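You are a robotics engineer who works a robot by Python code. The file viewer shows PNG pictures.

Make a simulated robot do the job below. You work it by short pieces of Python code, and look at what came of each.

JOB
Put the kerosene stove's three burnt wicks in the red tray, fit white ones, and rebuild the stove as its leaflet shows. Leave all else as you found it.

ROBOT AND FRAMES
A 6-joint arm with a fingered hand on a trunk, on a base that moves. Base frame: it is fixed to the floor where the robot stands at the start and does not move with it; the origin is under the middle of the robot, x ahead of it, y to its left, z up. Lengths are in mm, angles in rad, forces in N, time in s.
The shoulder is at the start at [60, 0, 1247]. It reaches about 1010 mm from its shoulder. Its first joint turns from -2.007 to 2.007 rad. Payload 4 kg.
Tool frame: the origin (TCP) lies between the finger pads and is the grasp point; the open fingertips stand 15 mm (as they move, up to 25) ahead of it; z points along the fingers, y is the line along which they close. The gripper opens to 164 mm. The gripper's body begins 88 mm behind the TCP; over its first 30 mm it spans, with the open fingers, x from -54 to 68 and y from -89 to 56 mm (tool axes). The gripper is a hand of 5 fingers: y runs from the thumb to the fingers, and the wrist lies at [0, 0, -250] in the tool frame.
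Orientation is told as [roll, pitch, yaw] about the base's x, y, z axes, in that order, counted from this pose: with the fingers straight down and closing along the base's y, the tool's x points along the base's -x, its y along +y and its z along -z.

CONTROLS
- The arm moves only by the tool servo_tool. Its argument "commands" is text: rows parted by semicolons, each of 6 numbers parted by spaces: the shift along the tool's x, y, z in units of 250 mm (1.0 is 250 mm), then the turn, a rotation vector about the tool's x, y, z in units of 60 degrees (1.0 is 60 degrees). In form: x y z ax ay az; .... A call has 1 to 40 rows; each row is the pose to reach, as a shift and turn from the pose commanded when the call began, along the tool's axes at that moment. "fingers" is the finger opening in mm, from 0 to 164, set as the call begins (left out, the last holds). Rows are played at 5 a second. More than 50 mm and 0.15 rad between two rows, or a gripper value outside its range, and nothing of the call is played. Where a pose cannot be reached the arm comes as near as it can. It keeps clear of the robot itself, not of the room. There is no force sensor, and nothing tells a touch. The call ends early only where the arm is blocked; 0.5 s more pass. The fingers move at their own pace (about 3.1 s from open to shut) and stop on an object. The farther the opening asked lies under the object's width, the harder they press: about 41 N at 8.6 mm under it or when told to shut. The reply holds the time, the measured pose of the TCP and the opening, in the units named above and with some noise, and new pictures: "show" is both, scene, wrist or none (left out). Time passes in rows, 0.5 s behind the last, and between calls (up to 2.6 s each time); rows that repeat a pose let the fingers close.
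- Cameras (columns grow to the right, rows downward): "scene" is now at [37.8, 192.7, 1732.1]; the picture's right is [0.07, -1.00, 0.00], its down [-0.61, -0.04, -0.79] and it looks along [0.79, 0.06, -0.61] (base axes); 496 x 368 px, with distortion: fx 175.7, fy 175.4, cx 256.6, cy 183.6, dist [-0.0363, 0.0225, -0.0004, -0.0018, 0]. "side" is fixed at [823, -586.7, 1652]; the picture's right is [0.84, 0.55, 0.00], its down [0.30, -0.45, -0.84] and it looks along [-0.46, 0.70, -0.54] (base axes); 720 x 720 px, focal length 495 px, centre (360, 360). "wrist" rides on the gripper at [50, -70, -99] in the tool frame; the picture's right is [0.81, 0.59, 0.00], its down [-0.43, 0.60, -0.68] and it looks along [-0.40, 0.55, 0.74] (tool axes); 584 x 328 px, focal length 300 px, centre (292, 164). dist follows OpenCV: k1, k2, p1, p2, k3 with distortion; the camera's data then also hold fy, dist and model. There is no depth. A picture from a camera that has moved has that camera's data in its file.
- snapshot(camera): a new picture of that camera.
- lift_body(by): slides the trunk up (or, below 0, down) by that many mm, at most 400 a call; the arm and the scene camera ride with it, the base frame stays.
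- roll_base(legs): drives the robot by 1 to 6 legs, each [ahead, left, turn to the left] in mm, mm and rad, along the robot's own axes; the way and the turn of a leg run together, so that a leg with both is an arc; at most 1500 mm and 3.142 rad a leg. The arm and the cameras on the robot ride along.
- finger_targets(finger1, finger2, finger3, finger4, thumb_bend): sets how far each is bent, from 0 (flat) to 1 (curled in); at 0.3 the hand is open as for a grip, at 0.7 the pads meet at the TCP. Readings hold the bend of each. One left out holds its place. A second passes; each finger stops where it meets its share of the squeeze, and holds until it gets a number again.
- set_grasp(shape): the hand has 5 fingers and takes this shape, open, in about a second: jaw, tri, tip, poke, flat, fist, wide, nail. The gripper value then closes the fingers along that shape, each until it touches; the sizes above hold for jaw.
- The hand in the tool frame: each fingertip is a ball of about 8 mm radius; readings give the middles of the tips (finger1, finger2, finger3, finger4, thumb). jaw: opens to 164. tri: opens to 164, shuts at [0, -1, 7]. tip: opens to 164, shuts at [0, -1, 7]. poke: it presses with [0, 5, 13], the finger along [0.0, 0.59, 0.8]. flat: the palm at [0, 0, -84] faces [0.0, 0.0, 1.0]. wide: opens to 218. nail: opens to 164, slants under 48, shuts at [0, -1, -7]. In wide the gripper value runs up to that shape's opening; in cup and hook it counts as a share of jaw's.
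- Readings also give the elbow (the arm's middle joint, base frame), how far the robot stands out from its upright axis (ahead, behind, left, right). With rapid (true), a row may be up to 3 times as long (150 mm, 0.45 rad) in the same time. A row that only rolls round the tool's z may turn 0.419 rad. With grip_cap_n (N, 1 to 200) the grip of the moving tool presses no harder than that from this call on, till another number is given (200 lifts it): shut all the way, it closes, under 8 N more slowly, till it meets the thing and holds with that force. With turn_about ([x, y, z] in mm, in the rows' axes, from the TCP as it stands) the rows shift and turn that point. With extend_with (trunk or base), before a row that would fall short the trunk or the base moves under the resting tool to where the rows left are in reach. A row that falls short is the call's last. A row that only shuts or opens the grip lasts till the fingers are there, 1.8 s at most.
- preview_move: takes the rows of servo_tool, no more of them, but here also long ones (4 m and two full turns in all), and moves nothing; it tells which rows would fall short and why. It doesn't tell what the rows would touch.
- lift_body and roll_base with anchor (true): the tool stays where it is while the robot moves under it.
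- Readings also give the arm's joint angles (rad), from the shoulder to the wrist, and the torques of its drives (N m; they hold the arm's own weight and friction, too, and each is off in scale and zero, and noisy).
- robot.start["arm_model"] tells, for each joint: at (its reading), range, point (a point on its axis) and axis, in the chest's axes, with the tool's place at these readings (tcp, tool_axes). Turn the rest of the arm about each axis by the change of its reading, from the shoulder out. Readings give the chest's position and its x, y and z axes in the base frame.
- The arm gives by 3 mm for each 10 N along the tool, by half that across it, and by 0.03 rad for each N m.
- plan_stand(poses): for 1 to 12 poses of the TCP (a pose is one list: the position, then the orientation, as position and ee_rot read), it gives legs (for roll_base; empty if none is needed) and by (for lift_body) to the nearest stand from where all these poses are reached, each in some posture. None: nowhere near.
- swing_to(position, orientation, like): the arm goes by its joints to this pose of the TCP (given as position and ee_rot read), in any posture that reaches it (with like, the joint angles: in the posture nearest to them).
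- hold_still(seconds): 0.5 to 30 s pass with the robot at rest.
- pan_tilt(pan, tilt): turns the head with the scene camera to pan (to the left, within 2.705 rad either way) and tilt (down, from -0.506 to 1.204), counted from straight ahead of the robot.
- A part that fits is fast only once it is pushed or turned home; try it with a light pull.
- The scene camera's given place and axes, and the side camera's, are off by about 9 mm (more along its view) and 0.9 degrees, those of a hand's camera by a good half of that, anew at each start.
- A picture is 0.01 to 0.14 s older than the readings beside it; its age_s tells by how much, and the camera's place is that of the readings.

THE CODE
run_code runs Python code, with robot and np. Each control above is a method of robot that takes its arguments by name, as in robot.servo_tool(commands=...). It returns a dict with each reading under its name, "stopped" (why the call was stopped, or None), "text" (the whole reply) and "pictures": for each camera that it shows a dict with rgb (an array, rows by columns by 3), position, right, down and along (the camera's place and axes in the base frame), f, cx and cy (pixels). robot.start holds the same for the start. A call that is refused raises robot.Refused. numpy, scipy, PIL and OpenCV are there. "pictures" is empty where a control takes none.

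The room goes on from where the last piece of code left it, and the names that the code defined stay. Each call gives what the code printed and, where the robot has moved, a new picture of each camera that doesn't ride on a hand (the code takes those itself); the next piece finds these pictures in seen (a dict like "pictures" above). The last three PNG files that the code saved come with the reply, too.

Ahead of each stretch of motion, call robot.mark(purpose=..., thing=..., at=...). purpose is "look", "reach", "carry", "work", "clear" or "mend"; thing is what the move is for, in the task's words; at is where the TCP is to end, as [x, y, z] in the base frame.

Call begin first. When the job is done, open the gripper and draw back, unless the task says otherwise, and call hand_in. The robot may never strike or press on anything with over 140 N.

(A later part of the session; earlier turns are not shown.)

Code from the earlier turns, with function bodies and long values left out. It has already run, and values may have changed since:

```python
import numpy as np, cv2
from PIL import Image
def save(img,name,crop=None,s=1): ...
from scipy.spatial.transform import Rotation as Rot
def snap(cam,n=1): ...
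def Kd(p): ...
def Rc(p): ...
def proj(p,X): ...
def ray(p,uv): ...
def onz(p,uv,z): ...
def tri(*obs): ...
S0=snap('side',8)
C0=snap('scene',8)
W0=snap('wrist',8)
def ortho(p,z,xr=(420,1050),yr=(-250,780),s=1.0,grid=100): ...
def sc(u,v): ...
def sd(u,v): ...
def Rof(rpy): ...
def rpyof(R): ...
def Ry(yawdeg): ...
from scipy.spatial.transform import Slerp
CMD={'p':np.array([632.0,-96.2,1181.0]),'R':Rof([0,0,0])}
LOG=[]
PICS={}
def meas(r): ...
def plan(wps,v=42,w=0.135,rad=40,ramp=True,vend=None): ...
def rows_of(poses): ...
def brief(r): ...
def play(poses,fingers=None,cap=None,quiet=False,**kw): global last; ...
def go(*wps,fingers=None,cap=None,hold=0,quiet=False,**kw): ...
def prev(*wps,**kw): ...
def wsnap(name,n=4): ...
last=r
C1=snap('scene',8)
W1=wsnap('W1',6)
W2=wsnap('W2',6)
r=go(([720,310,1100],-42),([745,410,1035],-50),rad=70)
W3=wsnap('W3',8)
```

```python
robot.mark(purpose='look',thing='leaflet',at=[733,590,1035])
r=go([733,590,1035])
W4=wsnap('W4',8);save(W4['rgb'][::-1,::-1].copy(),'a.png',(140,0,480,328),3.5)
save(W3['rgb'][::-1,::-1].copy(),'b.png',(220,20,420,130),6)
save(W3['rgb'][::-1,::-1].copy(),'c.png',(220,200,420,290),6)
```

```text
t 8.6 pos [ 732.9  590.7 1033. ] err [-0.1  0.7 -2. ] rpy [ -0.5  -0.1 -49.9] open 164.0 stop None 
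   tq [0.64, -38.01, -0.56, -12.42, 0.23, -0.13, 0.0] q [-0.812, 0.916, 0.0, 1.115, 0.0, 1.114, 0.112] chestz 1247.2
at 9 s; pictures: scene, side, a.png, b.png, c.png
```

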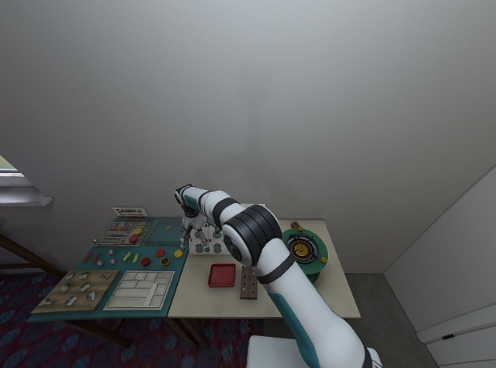

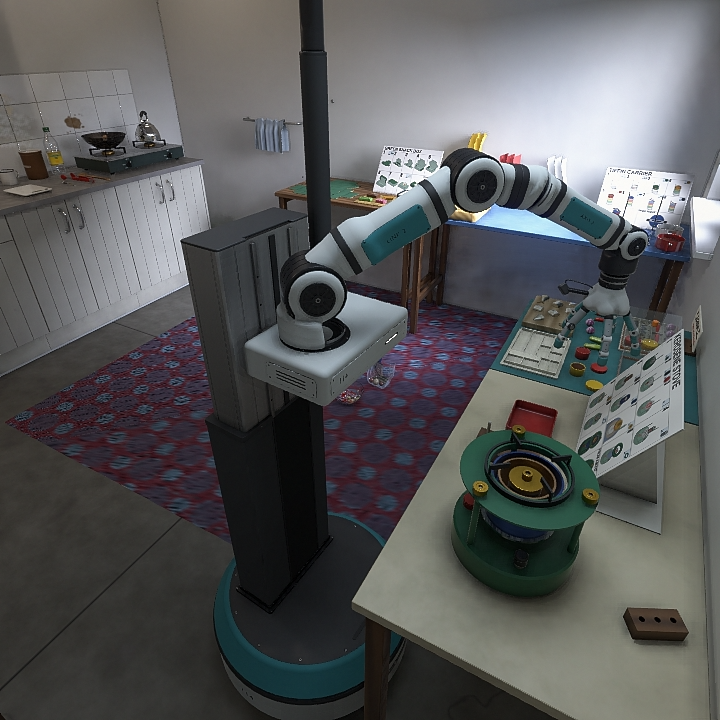

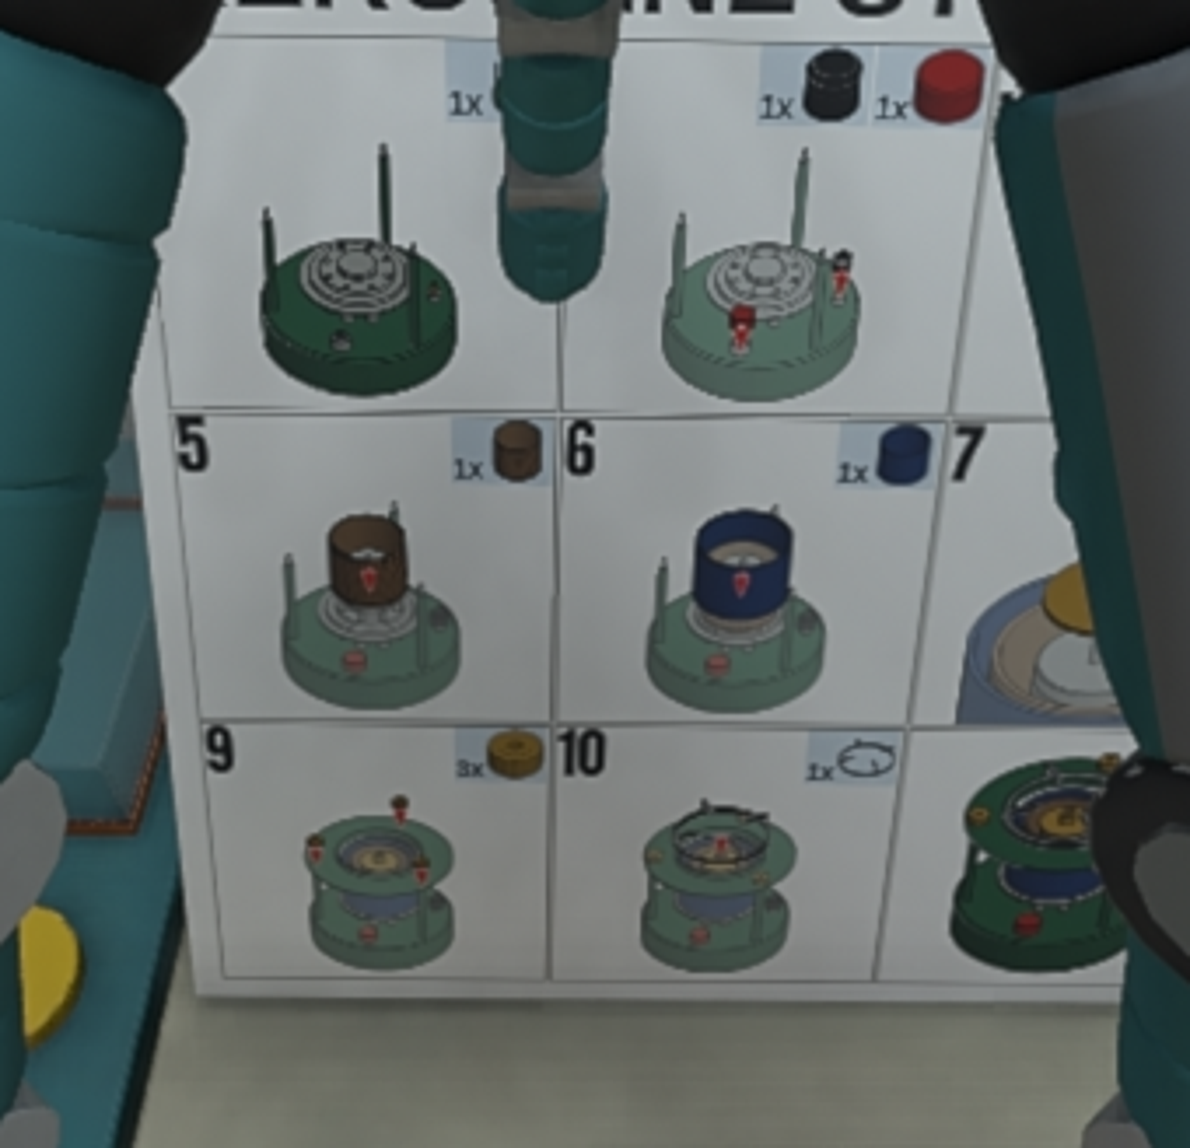

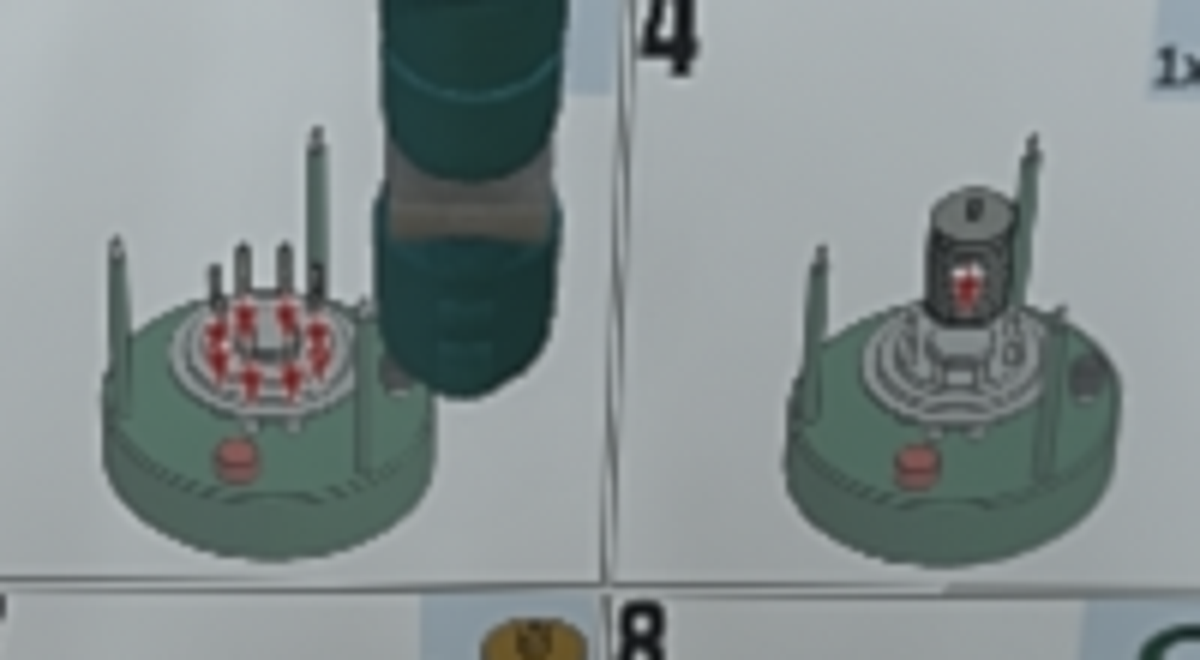

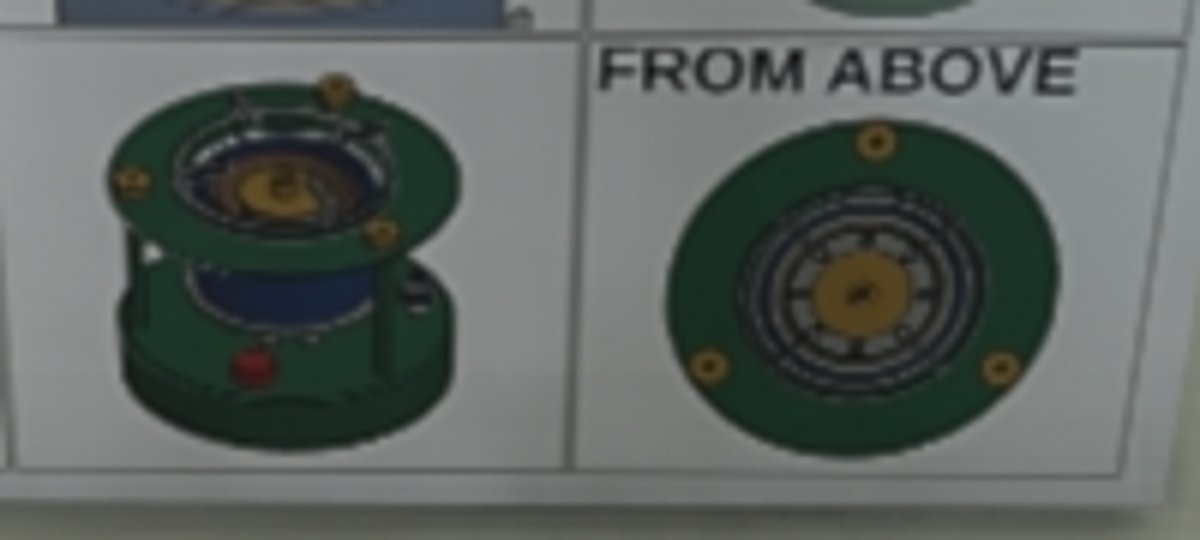

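```python
for i in range(4):
    q=robot.snapshot(camera='wrist');p=q['pictures']['wrist'];print(p['position'],p['along'],p['right'])
print(q['text'],q['taken'])
print(last['position'],last['ee_rot'])
def zoom(p,crop,s,name,marks=None,curves=None,gamma=1.0,tick=10):
    x0,y0,x1,y1=crop;img=p['rgb'] if isinstance(p,dict) else p
    M=np.array([[s,0,(.5-x0)*s-.5],[0,s,(.5-y0)*s-.5]],float)
    im=cv2.warpAffine(img,M,(int((x1-x0)*s),int((y1-y0)*s)),flags=cv2.INTER_CUBIC)
    if gamma!=1: im=(255*(im/255.)**gamma).astype(np.uint8)
    im=np.ascontiguousarray(im)
    T=lambda uv:(np.array(uv,float)@M[:,:2].T+M[:,2])
    if tick:
        for u in range(int(np.ceil(x0/tick)*tick),int(x1),tick):
            c=int(T([u,0])[0]);cv2.line(im,(c,0),(c,8),(255,255,0),1)
            if (u//tick)%2==0: cv2.putText(im,str(u),(c-12,20),0,.4,(255,255,0),1)
        for v in range(int(np.ceil(y0/tick)*tick),int(y1),tick):
            c=int(T([0,v])[1]);cv2.line(im,(0,c),(8,c),(255,255,0),1)
            if (v//tick)%2==0: cv2.putText(im,str(v),(10,c+4),0,.4,(255,255,0),1)
    cols=[(255,0,255),(0,255,255),(255,60,60),(60,255,60),(255,255,0),(255,160,0)]
    for i,c in enumerate(curves or []):
        for a in T(proj(p,c)):
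            if abs(a).max()<5000: cv2.circle(im,(int(a[0]*16),int(a[1]*16)),16,cols[i%6],-1,cv2.LINE_AA,4)
    for m in (marks if marks is not None else []):
        a=T(m);cv2.drawMarker(im,(int(round(a[0])),int(round(a[1]))),(255,0,0),cv2.MARKER_CROSS,10,1)
    if name: Image.fromarray(im).save(name)
    return im
def circ(c,r,z=None,n=72,a0=0,a1=360):
    a=np.radians(np.linspace(a0,a1,n,endpoint=False));z=c[2] if z is None else z
    return np.stack([c[0]+r*np.cos(a),c[1]+r*np.sin(a),np.full(n,z)],1)
zoom(W2,(120,0,400,210),5,'a.png',gamma=.7)
zoom(W1,(180,40,420,250),5,'b.png',gamma=.7)
zoom(S0,(445,415,615,535),8,'c.png',gamma=.7)
```

```text
[ 646.   585.3 1133. ] [ 0.672  0.043 -0.739] [-0.07   0.998 -0.005]
[ 646.   585.3 1133. ] [ 0.672  0.043 -0.739] [-0.07   0.998 -0.005]
[ 646.   585.3 1133. ] [ 0.672  0.043 -0.739] [-0.07   0.998 -0.005]
[ 646.   585.3 1133. ] [ 0.672  0.043 -0.739] [-0.07   0.998 -0.005]
taken 
[732.9, 590.7, 1033.0] [-0.008, -0.001, -0.871]
at 9 s; pictures: a.png, b.png, c.png
```

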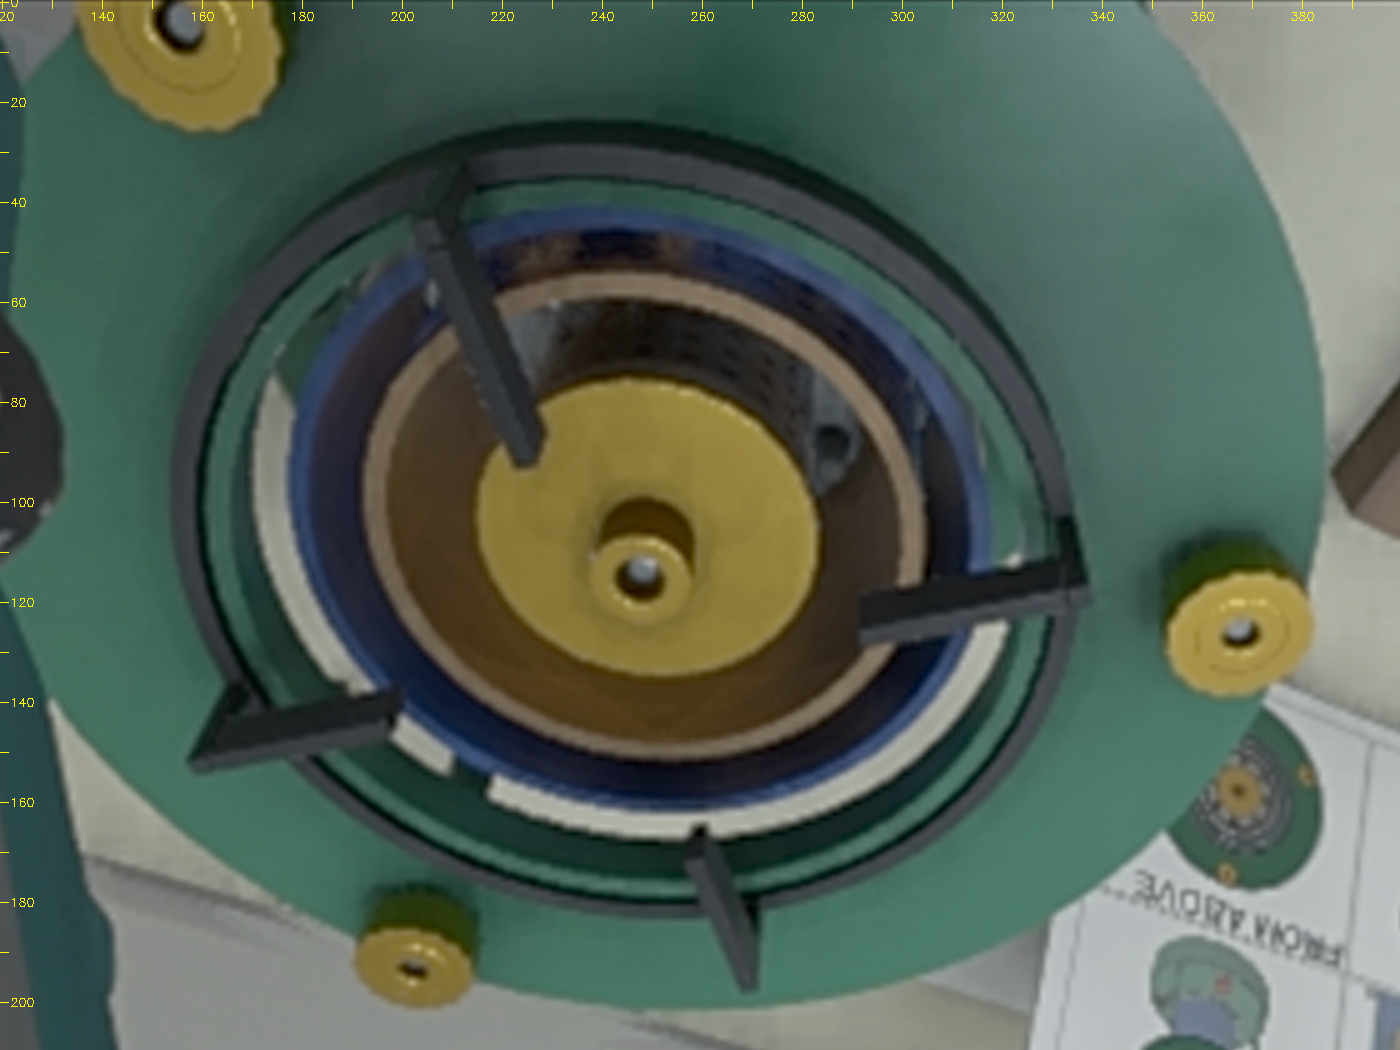

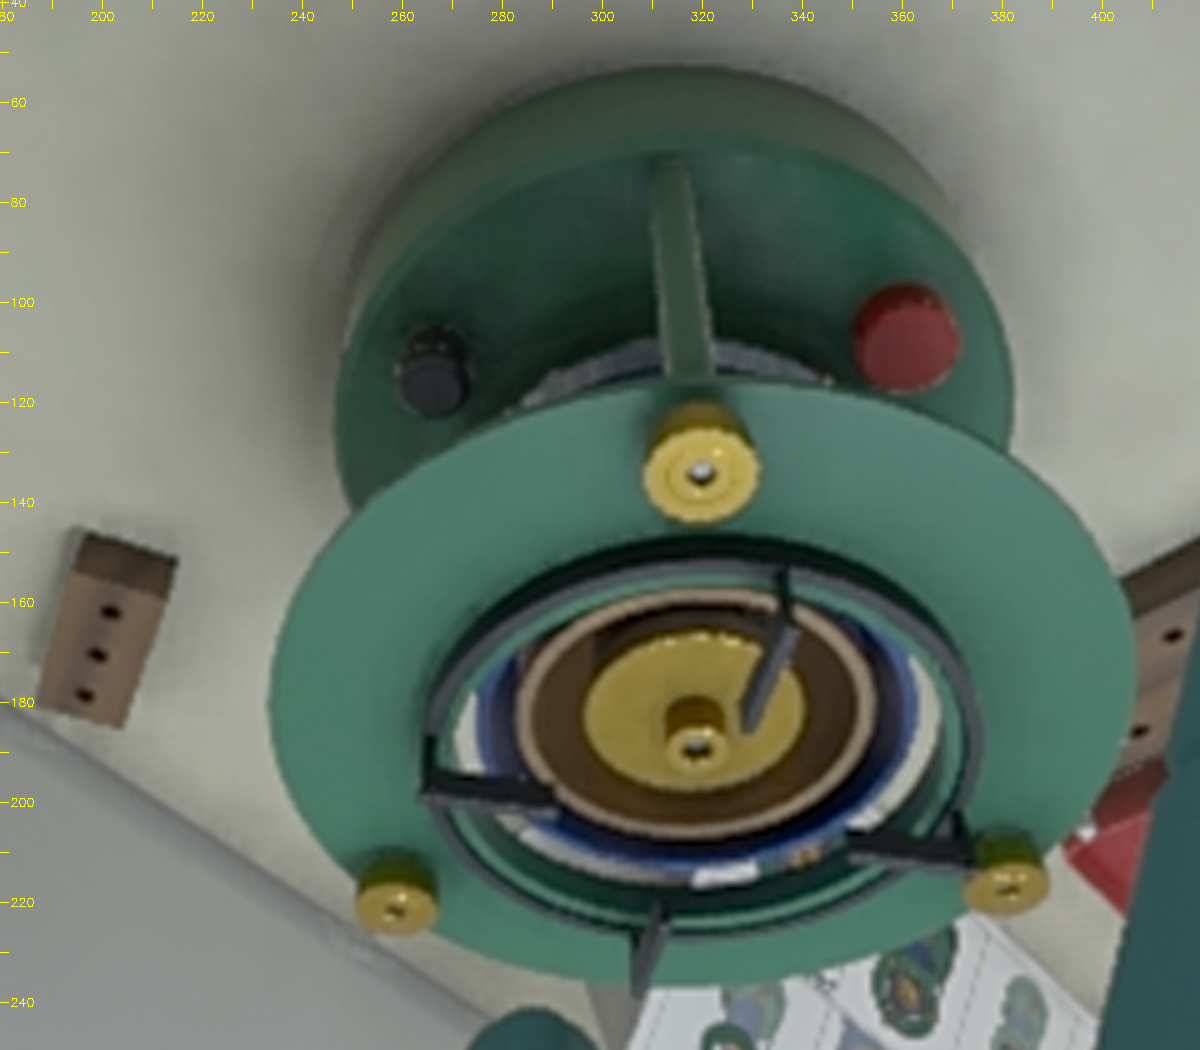

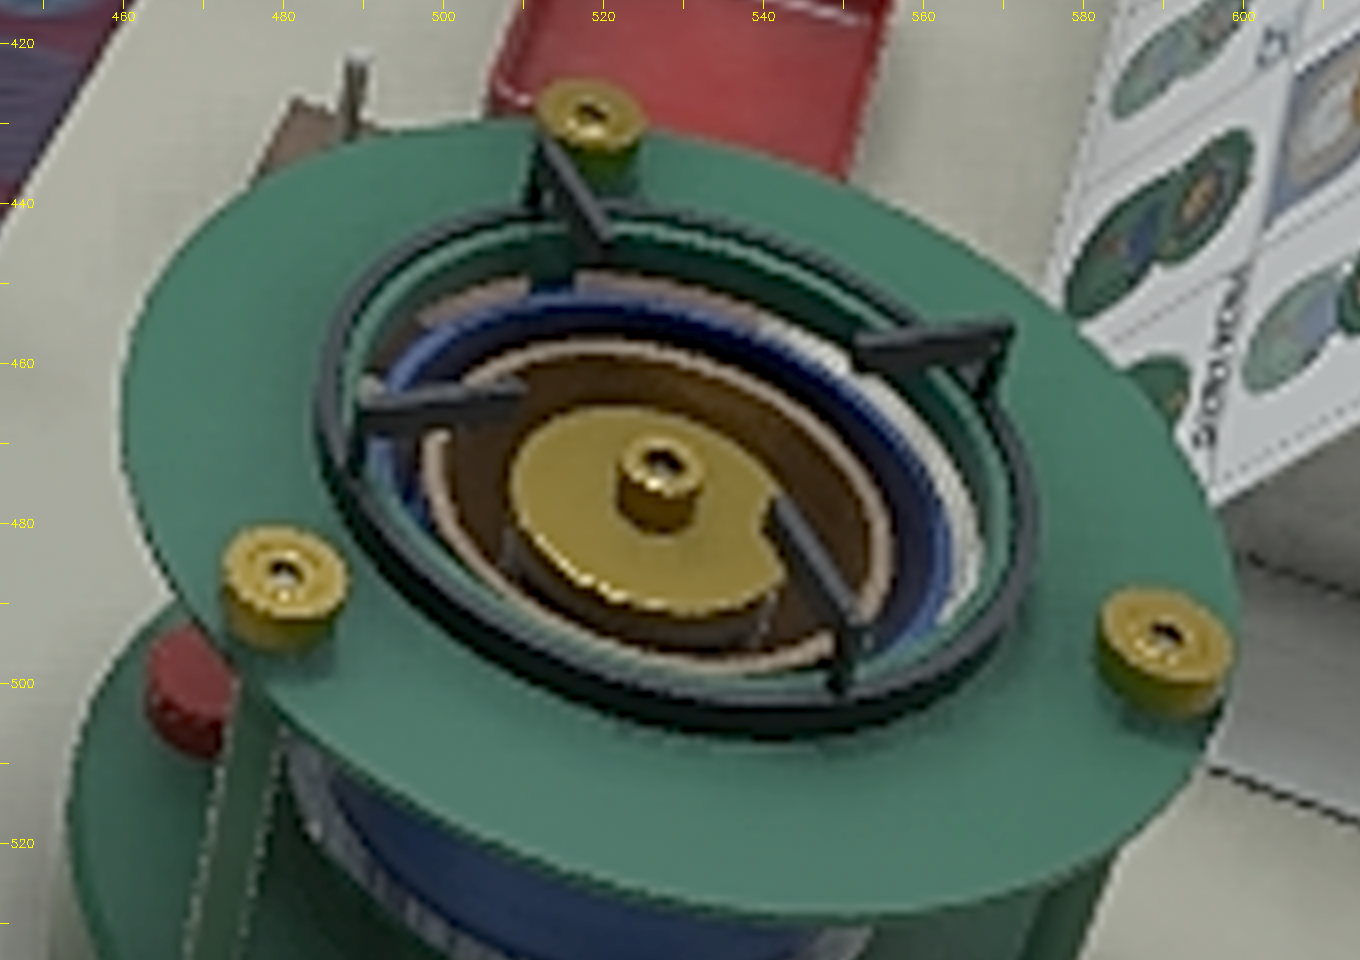

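```python
for k in ['W1','W2','W3','W4']:
    p=PICS[k];t,R=p['meas'];print(k,R.T@(p['position']-t),(Rc(p)@R).round(4).ravel())
zoom(W0,(150,130,410,310),5,'a.png',gamma=.7)
S1=snap('side',8)
im1=zoom(S1,(610,590,700,650),7,None,gamma=.7);im2=zoom(S1,(335,575,425,635),7,None,gamma=.7)
im3=zoom(S0,(620,320,710,380),7,None,gamma=.7);im4=zoom(S0,(620,400,710,460),7,None,gamma=.7)
Image.fromarray(np.vstack([np.hstack([im1,im2]),np.hstack([im3,im4])])).save('b.png')
zoom(W2,(290,130,440,328),6,'c.png',gamma=.9)
```

```text
W1 [ 50.798 -68.    -97.749] [ 0.809  0.588 -0.    -0.433  0.596 -0.676 -0.397  0.547  0.737]
W2 [ 50.191 -71.227 -98.15 ] [ 0.809  0.588 -0.002 -0.434  0.595 -0.677 -0.397  0.548  0.736]
W3 [ 51.623 -70.348 -98.062] [ 0.808  0.589 -0.001 -0.433  0.594 -0.678 -0.398  0.548  0.735]
W4 [ 51.738 -70.752 -99.489] [ 0.808  0.589 -0.001 -0.433  0.594 -0.678 -0.399  0.548  0.735]
at 9 s; pictures: a.png, b.png, c.png
```

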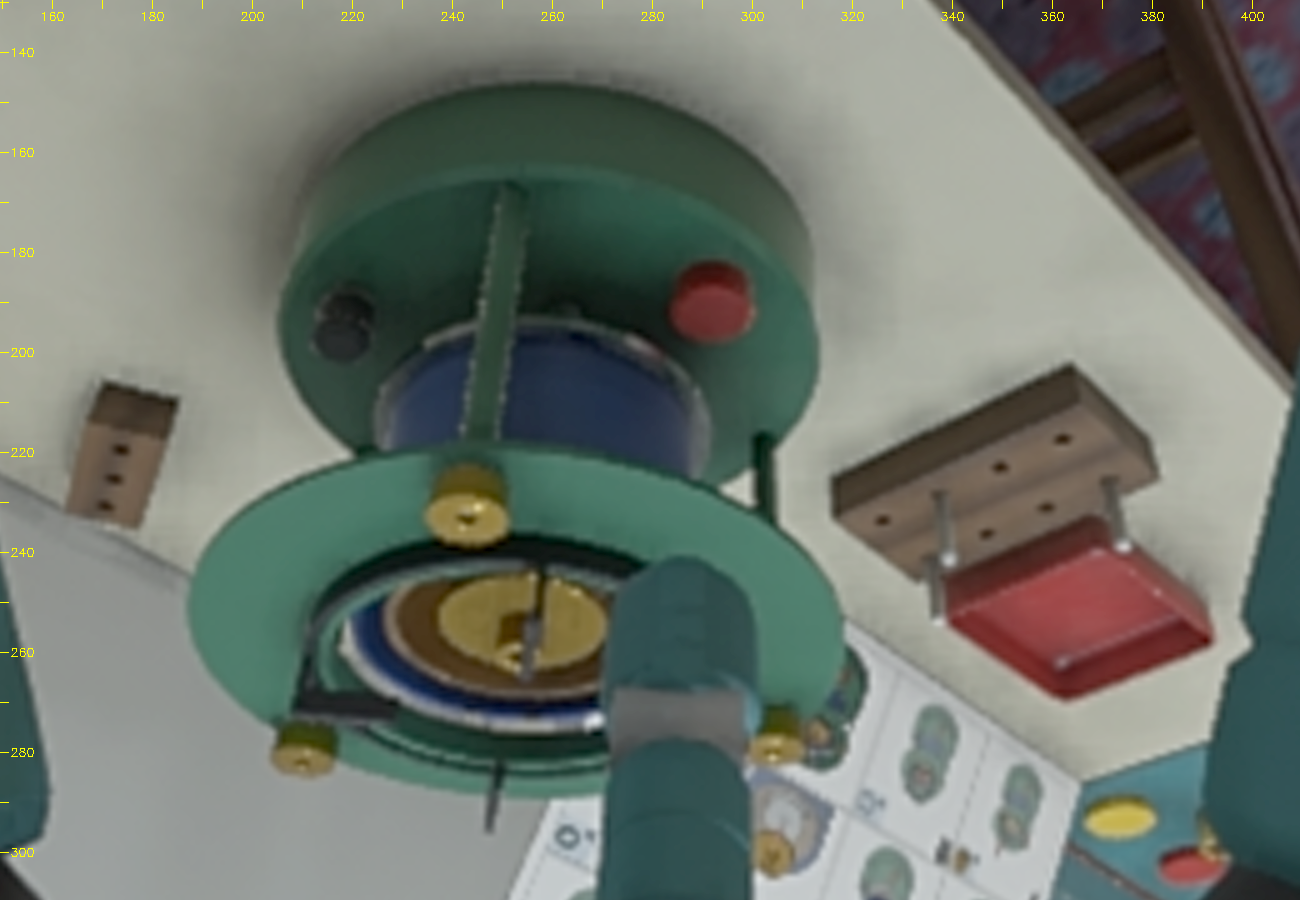

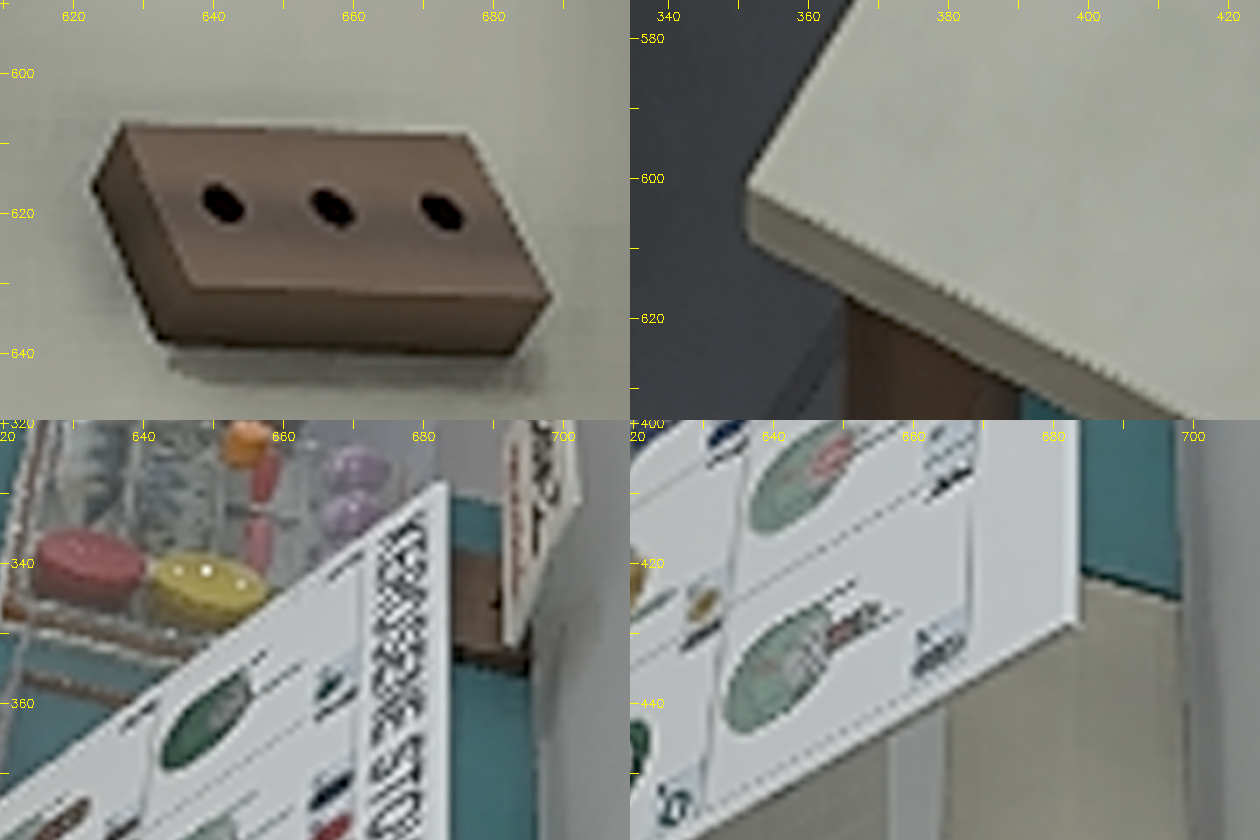

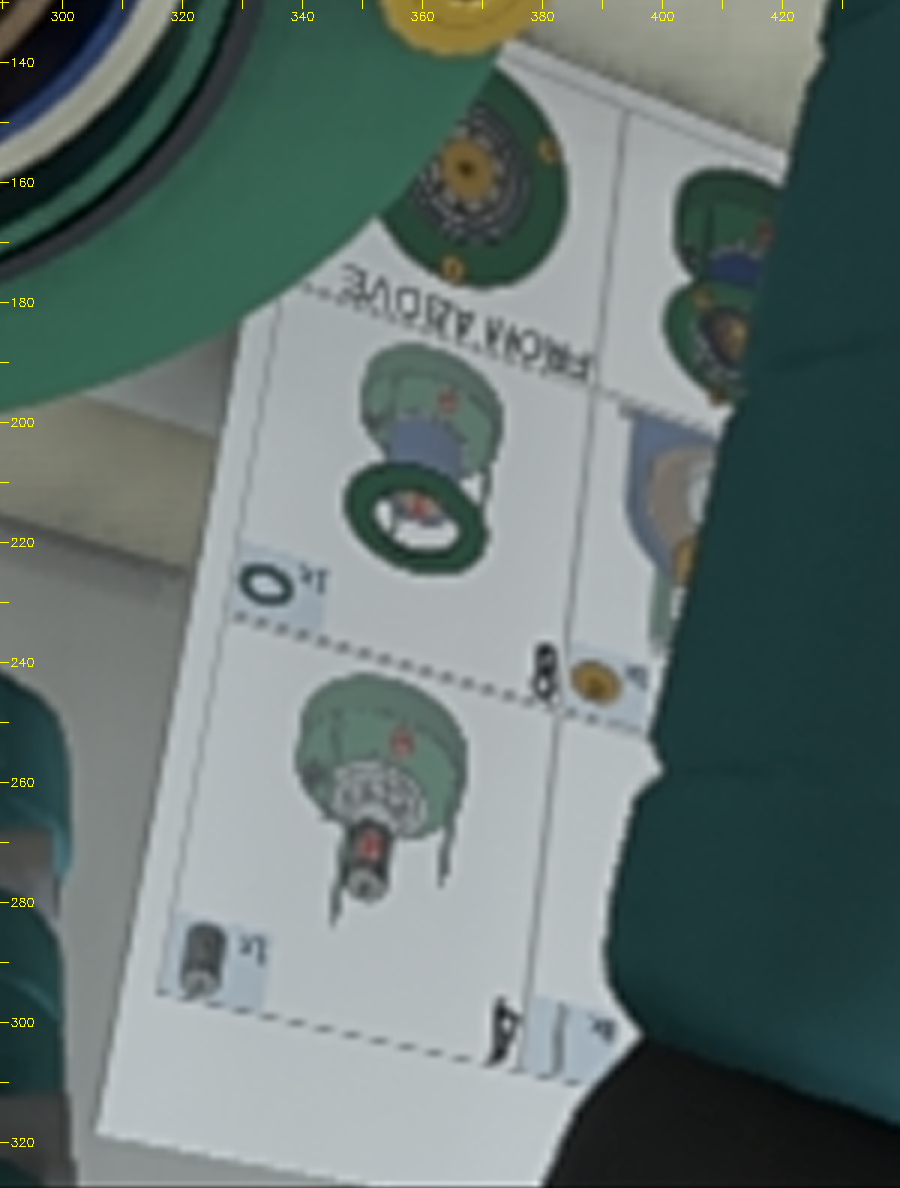

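```python
from scipy.optimize import least_squares
PICS['S']=S0;PICS['C0']=C0;PICS['C1']=C1
OBS={}
def ob(view,org,s,d,flip=False,off=(0,0)):
    for k,(X,Y) in d.items():
        u=org[0]+(X-off[0]+.5)/s-.5;v=org[1]+(Y-off[1]+.5)/s-.5
        if flip: u,v=583-u,327-v
        OBS.setdefault(k,{})[view]=np.array([u,v])
ob('W2',(120,0),5,dict(nutL=(1240,634),nutB=(415,968),knob=(640,578),armB1=(202,765),armB2=(750,989)))
ob('W1',(180,40),5,dict(nutR=(701,474.5),nutL=(1007,887),nutB=(397,910),knob=(695,748),h1=(111,611),h2=(97,655),h3=(85,695),bk1=(73,574),bk2=(169,592),bk3=(123,728),bk4=(38,710),w8_far=(1173,636),w8_2=(1139,732)))
ob('S',(445,415),8,dict(nutR=(284,573),nutL=(592,114),nutB=(1166,637),knob=(660,464),wickA=(357,57)))
ob('W0',(150,130),5,dict(nutR=(468,518),nutL=(776,747),nutB=(304,760),h1=(121,450),h2=(113,479),h3=(105,506),bk3=(139,528),bk4=(66,513),w8_far=(882,520),wickA=(1123,544)))
ob('S',(610,590),7,dict(h1=(223,203),h2=(332,208),h3=(442,212),bk1=(192,288),bk2=(125,124),bk3=(467,135),bk4=(552,296)))
ob('S',(335,575),7,dict(tcR=(747,184)),off=(630,0))
ob('S',(620,400),7,dict(lfTR=(1079,624),g48=(741,545)),off=(630,420))
ob('W2',(290,130),6,dict(lfTR=(97,1133),g48=(558,708),g812=(596,395),gb3=(626,112),gt3=(521,1071),fa=(466,168)))
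ob('W3',(140,0),3.5,dict(g48=(635,412),g26=(245,409),g812=(624,718),g610=(269,717),gb3=(613,974),gb2=(287,972),gt3=(647,42),fa=(783,872),n10=(233,748),n6=(207,445)),flip=True)
ob('W4',(140,0),3.5,dict(g26=(953,418),g610=(910,725),gb2=(876,981),n10=(866,758),n6=(905,453)),flip=True)
OBS['tcR']['W0']=np.array([249.0,29.5])
for k in['armB1','armB2','w8_2']: OBS.pop(k)
CAL={'W':np.zeros(6),'S':np.zeros(6),'C':np.zeros(6)}
def cor(p,c,e=None):
    q=dict(p);R=Rc(p);c=c if e is None else c+e
    q['position']=p['position']+R.T@c[:3];R2=Rot.from_rotvec(c[3:]).as_matrix()@R
    q['right'],q['down'],q['along']=R2;q['cx']=p['cx']-.5;q['cy']=p['cy']-.5;return q
def V(name): return cor(PICS[name],CAL[name[0]],DV.get(name))
DV={}
def fproj(p,X):
    X=np.atleast_2d(X);R=np.array([p['right'],p['down'],p['along']]);Xc=(X-p['position'])@R.T
    x=Xc[:,0]/Xc[:,2];y=Xc[:,1]/Xc[:,2]
    if 'dist' in p:
        d=p['dist'];r2=x*x+y*y;k=1+d[0]*r2+d[1]*r2*r2
        x,y=x*k+2*d[2]*x*y+d[3]*(r2+2*x*x),y*k+d[2]*(r2+2*y*y)+2*d[3]*x*y
    return np.stack([x*p['f']+p['cx'],y*p.get('fy',p['f'])+p['cy']],1)
def BA(sp=.3,sr=.0008,verbose=True):
    names=[k for k in OBS if len(OBS[k])>1];views=sorted({v for k in names for v in OBS[k]});wv=[v for v in views if v[0]=='W']
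    X0=np.array([tri(*[(V(v),uv) for v,uv in OBS[k].items()])[0] for k in names])
    x0=np.r_[CAL['W'],CAL['S'],CAL['C'],np.zeros(6*len(wv)),X0.ravel()]
    idx={v:[i for i,k in enumerate(names) if v in OBS[k]] for v in views}
    uvs={v:np.array([OBS[names[i]][v] for i in idx[v]]) for v in views}
    def f(x,det=False):
        c={'W':x[:6],'S':x[6:12],'C':x[12:18]};e=x[18:18+6*len(wv)].reshape(-1,6);X=x[18+6*len(wv):].reshape(-1,3);res={}
        for v in views: res[v]=fproj(cor(PICS[v],c[v[0]],e[wv.index(v)] if v in wv else None),X[idx[v]])-uvs[v]
        if det: return c,e,X,res
        s=lambda a,b:np.r_[[a]*3,[b]*3]
        return np.r_[np.concatenate([r.ravel() for r in res.values()])/.35,c['W']/s(3.5,.006),c['S']/s(7,.012),c['C']/s(7,.012),(e/s(sp,sr)).ravel()]
    o=least_squares(f,x0,loss='soft_l1',f_scale=2,x_scale='jac');c,e,X,res=f(o.x,True)
    CAL.update(c);DV.update(dict(zip(wv,e)));PT.update(dict(zip(names,X)))
    sd_=np.sqrt(np.diag(np.linalg.inv(o.jac.T@o.jac)))
    print('cost',o.cost,'W',c['W'][:3],np.degrees(c['W'][3:]),'sd',sd_[:3],np.degrees(sd_[3:6]),'S',c['S'][:3],np.degrees(c['S'][3:]))
    for v in views:
        print(v,'rms %.2f'%np.sqrt((res[v]**2).mean()),[(names[i],r.round(1)) for i,r in zip(idx[v],res[v]) if abs(r).max()>.8],DV.get(v,np.zeros(6))[:3].round(2))
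    if verbose:
        sX=sd_[18+6*len(wv):].reshape(-1,3)
        for k,a,b in zip(names,X,sX): print(k,a.round(1),b.round(1))
PT={}
BA()
```

```text
cost 119.7784778838433 W [ 4.768 -6.762 -5.517] [-0.239 -0.097  0.358] sd [2.272 3.661 3.624] [0.136 0.164 0.123] S [ 4.928  2.139 -3.53 ] [ 0.396  0.786 -0.158]
S rms 1.45 [('g48', array([-0.4,  7.8]))] [0. 0. 0.]
W0 rms 1.70 [('w8_far', array([1.3, 7.8]))] [ 0.04  0.18 -0.01]
W1 rms 0.39 [('bk2', array([0.1, 1.1])), ('w8_far', array([-0.6, -0.8]))] [-0.13 -0.24  0.03]
W2 rms 0.19 [] [ 0.11 -0.06 -0.04]
W3 rms 0.07 [] [ 0.01  0.09 -0.06]
W4 rms 0.08 [] [ 0.   -0.01  0.05]
nutL [ 673.8  199.8 1001.3] [2.4 2.1 4.8]
nutB [ 828.5  102.  1001.6] [2.  1.8 4.7]
knob [722.7 105.6 989.6] [2.2 2.  4.7]
nutR [ 666.9   17.  1002. ] [2.4 2.1 4.7]
h1 [963.5  57.7 820.2] [2.  1.9 5.3]
h2 [985.7  70.8 820.8] [2.  1.9 5.3]
h3 [1007.8   84.1  820.9] [2.  1.9 5.3]
bk1 [961.6  34.4 817.4] [2.  2.  5.4]
bk2 [940.4  67.5 817. ] [2.1 2.1 5.4]
bk3 [1010.7  108.9  820.2] [2.  1.9 5.4]
bk4 [1032.5   78.2  818.7] [2.  1.9 5.4]
w8_far [601.2 171.2 960.2] [2.9 6.2 7.2]
wickA [571.2 353.4 865. ] [2.8 3.5 5.4]
tcR [ 522.  -170.5  784.5] [2.7 2.3 5.1]
lfTR [ 932.8  291.3 1059.3] [2.  2.  4.7]
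g48 [864.  395.5 958.7] [2.2 2.  4.6]
g812 [819.7 392.2 884.3] [2.3 2.1 4.8]
gb3 [776.5 389.5 808.4] [2.4 2.2 4.9]
gt3 [ 907.8  399.1 1033.7] [2.1 2.  4.6]
fa [799.4 340.8 838.4] [2.3 2.1 4.8]
g26 [855.5 495.9 959.7] [2.8 2.  4.5]
g610 [812.8 493.  883. ] [2.8 2.1 4.6]
gb2 [769.2 490.2 808.1] [2.8 2.2 4.6]
n10 [807.3 503.8 873.7] [2.8 2.1 4.6]
n6 [850.8 506.5 951. ] [2.8 2.  4.5]
at 9 s; pictures: none, as the robot has not moved
```

```python
OBS.pop('w8_far');OBS['g48'].pop('S');BA(verbose=False)
for k in['nutL','nutR','nutB','knob','tcR','h2']:print(k,PT[k])
def px(org,s,L): return np.array([[org[0]+(X+.5)/s-.5,org[1]+(Y+.5)/s-.5] for X,Y in L])
a=lambda L:('W2',px((120,0),5,L));b=lambda L:('W1',px((180,40),5,L));c=lambda L:('S',px((445,415),8,L))
def cres(view,uv,cx,cy,z,r):
    C=fproj(V(view),circ([cx,cy,z],r,n=720));d=uv[:,None]-C[None];i=np.linalg.norm(d,axis=2).argmin(1)
    t=C[(i+1)%720]-C[i-1];t/=np.linalg.norm(t,axis=1)[:,None];e=uv-C[i]
    return e[:,0]*t[:,1]-e[:,1]*t[:,0]
def cfit(data,x0,fix={}):
    nm=['x','y','z','r'];fr=[i for i in range(4) if nm[i] not in fix];x0=np.array([fix.get(n,v) for n,v in zip(nm,x0)],float)
    def f(y):
        x=x0.copy();x[fr]=y;return np.concatenate([cres(v,uv,*x) for v,uv in data])
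    o=least_squares(f,x0[fr],diff_step=1e-4,loss='soft_l1',f_scale=.5);x=x0.copy();x[fr]=o.x
    return x.round(1),np.sqrt((f(o.x)**2).mean()).round(2)
ctr=(PT['nutL']+PT['nutR']+PT['nutB'])/3;print('ctr',ctr,[np.linalg.norm((PT[k]-ctr)[:2]) for k in['nutL','nutR','nutB']],[np.degrees(np.arctan2(*(PT[k]-ctr)[1::-1])) for k in['nutL','nutR','nutB']])
F=dict(x=ctr[0],y=ctr[1])
D={'plate':([a([(1323,400),(1143,2),(1100,905),(720,1010),(480,978),(200,848),(50,700)]),b([(270,710),(355,512),(1010,455),(1135,660),(700,988),(740,379)]),c([(121,400),(520,121),(1240,620),(830,914)])],990,120),
'ringtop_out':([a([(172,480),(620,143),(660,918)]),b([(700,558),(983,745),(700,940),(425,735)]),c([(316,410),(1040,520),(790,706),(600,198)])],998,72),
'ringtop_in':([a([(196,490),(620,175),(660,905)]),b([(700,573),(971,745),(700,932)])],998,68),
'ringbot':([a([(620,121)]),b([(700,535)]),c([(780,742)])],990,72),
'collar_in':([a([(232,480),(620,205),(660,882),(1027,540)]),b([(700,915),(957,745)]),c([(620,240),(995,510)])],998,63),
'shell_out':([a([(290,480),(640,207),(660,812),(993,540)]),b([(475,720),(918,710),(700,872)]),c([(600,291),(951,540)])],975,60),
'brown_out':([a([(362,490),(620,270),(660,760),(926,530)]),b([(517,710),(876,710),(700,588),(700,838)]),c([(420,460),(600,338),(893,540),(720,676)])],975,48),
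'spreader':([a([(476,510),(640,374),(660,677),(821,540)]),b([(584,712),(805,710),(700,631),(700,790)]),c([(510,490),(620,406),(690,614)])],975,30)}
for k,(d,z,r) in D.items(): print(k,cfit(d,[ctr[0],ctr[1],z,r]) if k!='ringbot' else '',cfit(d,[0,0,z,r],F))
print('nut',cfit([a([(1167,634),(1312,630),(1240,573),(1235,696)])],[674,200,1001,13],dict(z=PT['nutL'][2])))
print('knob',cfit([a([(592,578),(690,578),(640,533),(640,623)])],[722,105,990,8],dict(z=PT['knob'][2])))
for nm,L,v in [('armtop outer',[(425,230),(1078,597),(750,989),(202,765)],a),('arm inner',[(527,462),(862,632),(695,848),(395,715)],a)]:
    for uv in v(L)[1]:
        X=onz(V('W2'),uv,1012);print(nm,X,np.linalg.norm((X-ctr)[:2]),np.degrees(np.arctan2(*(X-ctr)[1::-1])))
print(tri((V('W2'),a([(202,765)])[1][0]),(V('W1'),b([(424,793)])[1][0])))
print(tri((V('W2'),a([(750,989)])[1][0]),(V('W1'),b([(638,995)])[1][0]),(V('S'),c([(1010,324)])[1][0])))
```

```text
cost 24.36571485475694 W [ 5.339 -5.933 -5.648] [-0.223 -0.064  0.315] sd [2.298 3.531 3.646] [0.145 0.163 0.123] S [-0.977  4.601 -4.88 ] [ 0.175  0.439 -0.063]
S rms 0.21 [] [0. 0. 0.]
W0 rms 0.17 [] [-0.01  0.14  0.07]
W1 rms 0.35 [('bk2', array([0.1, 1.1]))] [-0.1  -0.19 -0.09]
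W2 rms 0.13 [] [ 0.15 -0.02 -0.02]
W3 rms 0.08 [] [-0.    0.03 -0.05]
W4 rms 0.09 [] [-0.    0.01  0.05]
nutL [ 674.062  200.399 1002.285]
nutR [ 666.889   17.593 1002.901]
nutB [ 828.868  102.646 1002.272]
knob [722.888 106.312 990.485]
tcR [ 521.935 -169.806  785.553]
h2 [986.891  71.865 820.72 ]
ctr [ 723.273  106.879 1002.486] [np.float64(105.67751903729507), np.float64(105.59907952848847), np.float64(105.67965474186113)] [np.float64(117.75387459470852), np.float64(-122.27201364343264), np.float64(-2.295894300240071)]
plate (array([723.1, 107. , 987.5, 121. ]), np.float64(0.9)) (array([723.3, 106.9, 987.4, 121. ]), np.float64(0.93))
ringtop_out (array([722.7, 107.1, 999.4,  77.8]), np.float64(0.29)) (array([723.3, 106.9, 999.2,  77.7]), np.float64(0.41))
ringtop_in (array([ 722.3,  106.6, 1000.6,   73.2]), np.float64(0.06)) (array([723.3, 106.9, 999.4,  73.8]), np.float64(0.28))
ringbot  (array([723.3, 106.9, 990.8,  78.5]), np.float64(0.36))
collar_in (array([723.5, 106.9, 996.6,  69. ]), np.float64(0.66)) (array([723.3, 106.9, 997. ,  68.9]), np.float64(0.64))
shell_out (array([722.9, 106.9, 983.1,  63.1]), np.float64(0.33)) (array([723.3, 106.9, 982.6,  63.2]), np.float64(0.39))
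brown_out (array([722.8, 106.7, 979.7,  51.4]), np.float64(0.28)) (array([723.3, 106.9, 979.3,  51.5]), np.float64(0.33))
spreader (array([722.9, 106.8, 976.6,  32. ]), np.float64(0.31)) (array([723.3, 106.9, 976.3,  32. ]), np.float64(0.35))
nut (array([ 674.8,  200.6, 1002.3,   12.9]), np.float64(0.28))
knob (array([722.9, 106.6, 990.5,   9.1]), np.float64(0.39))
armtop outer [ 671.713   54.279 1012.   ] 73.65604932828566 -134.427583664089
armtop outer [ 677.042  166.619 1012.   ] 75.53900350437443 127.7353180775853
armtop outer [ 789.617  163.135 1012.   ] 86.98460075677573 40.296042463322095
armtop outer [ 783.609   50.264 1012.   ] 82.73857723513913 -43.177599053334305
arm inner [ 698.104   79.181 1012.   ] 37.42509898060331 -132.2610793619529
arm inner [ 700.415  139.218 1012.   ] 39.60164429886161 125.25289608452799
arm inner [ 758.882  136.102 1012.   ] 46.06495809388362 39.373862813024274
arm inner [ 755.596   76.875 1012.   ] 44.10218722091393 -42.86958311499004
(array([ 774.103,   50.967, 1021.015]), [array([ 0.1, -0.3]), array([-0.1,  0.2])])
(array([ 779.4  ,  158.685, 1021.538]), [array([ 0.1, -0.2]), array([-0.2,  0.1]), array([-0. , -0.1])])
at 9 s; pictures: none, as the robot has not moved
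```

```python
ZT=785.5
def drawc(im,c,r,col,xr=(420,1100),yr=(-250,780),s=1):
    cv2.circle(im,(int((yr[1]-c[1])*s),int((xr[1]-c[0])*s)),int(r*s),col,1,cv2.LINE_AA)
spots=[((723,107),112),((590,-100),121),((925,195),78),((800,-90),63),((925,-70),52),((560,245),32)]
for nm,v in(('a.png','S'),('b.png','C1')):
    im=ortho(V(v),ZT,xr=(420,1100))
    for c_,r_ in spots: drawc(im,c_,r_,(255,0,255))
    save(im,nm)
MP=np.array([50.55,-69.58,-99.]);MR=np.array([[0.8092,0.5876,0],[-0.4327,0.5962,-0.6763],[-0.3974,0.5472,0.7366]]);u_,s_,vt_=np.linalg.svd(MR);MR=u_@vt_
def tcp_of(p):
    R=Rc(p).T@MR;return p['position']-R@MP,R
for k in['W1','W2','W3','W4']:
    t,R=tcp_of(PICS[k]);print(k,t,np.degrees(rpyof(R)),'cmd',PICS[k]['cmd'][0],'meas',PICS[k]['meas'][0])
def ballcurve(p,c,r):
    d=c-p['position'];L=np.linalg.norm(d);d/=L;e1=np.cross(d,[.3,.2,1]);e1/=np.linalg.norm(e1);e2=np.cross(d,e1);a=np.linspace(0,6.283,40)
    return c+r*(np.cos(a)[:,None]*e1+np.sin(a)[:,None]*e2)
def tipsw(k):
    t,R=tcp_of(PICS[k]);return t+PICS[k]['tips']@R.T
i1=zoom(V('W2'),(256,225,316,300),10,None,curves=[ballcurve(V('W2'),tipsw('W2')[2],8)],gamma=.7)
PICS['S1']=S1
i2=zoom(V('S1'),(545,320,645,395),10,None,curves=[ballcurve(V('S1'),t,8)[::3] for t in tipsw('W4')],gamma=.7)
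Image.fromarray(np.hstack([i1,i2])).save('c.png')
```

```text
W1 [ 631.842  -94.639 1179.731] [-0.005  0.071 -0.013] cmd [ 632.   -96.2 1181. ] meas [ 632.1  -96.2 1181. ]
W2 [ 659.327  108.579 1118.898] [  0.087   0.35  -24.855] cmd [ 660.  110. 1120.] meas [ 659.7  110.1 1119.7]
W3 [ 743.016  408.644 1033.638] [ -0.263  -0.064 -49.986] cmd [ 745.  410. 1035.] meas [ 744.1  408.3 1034.4]
W4 [ 731.481  590.787 1033.699] [ -0.322  -0.1   -50.016] cmd [ 733.  590. 1035.] meas [ 732.9  590.7 1033. ]
at 9 s; pictures: a.png, b.png, c.png
```

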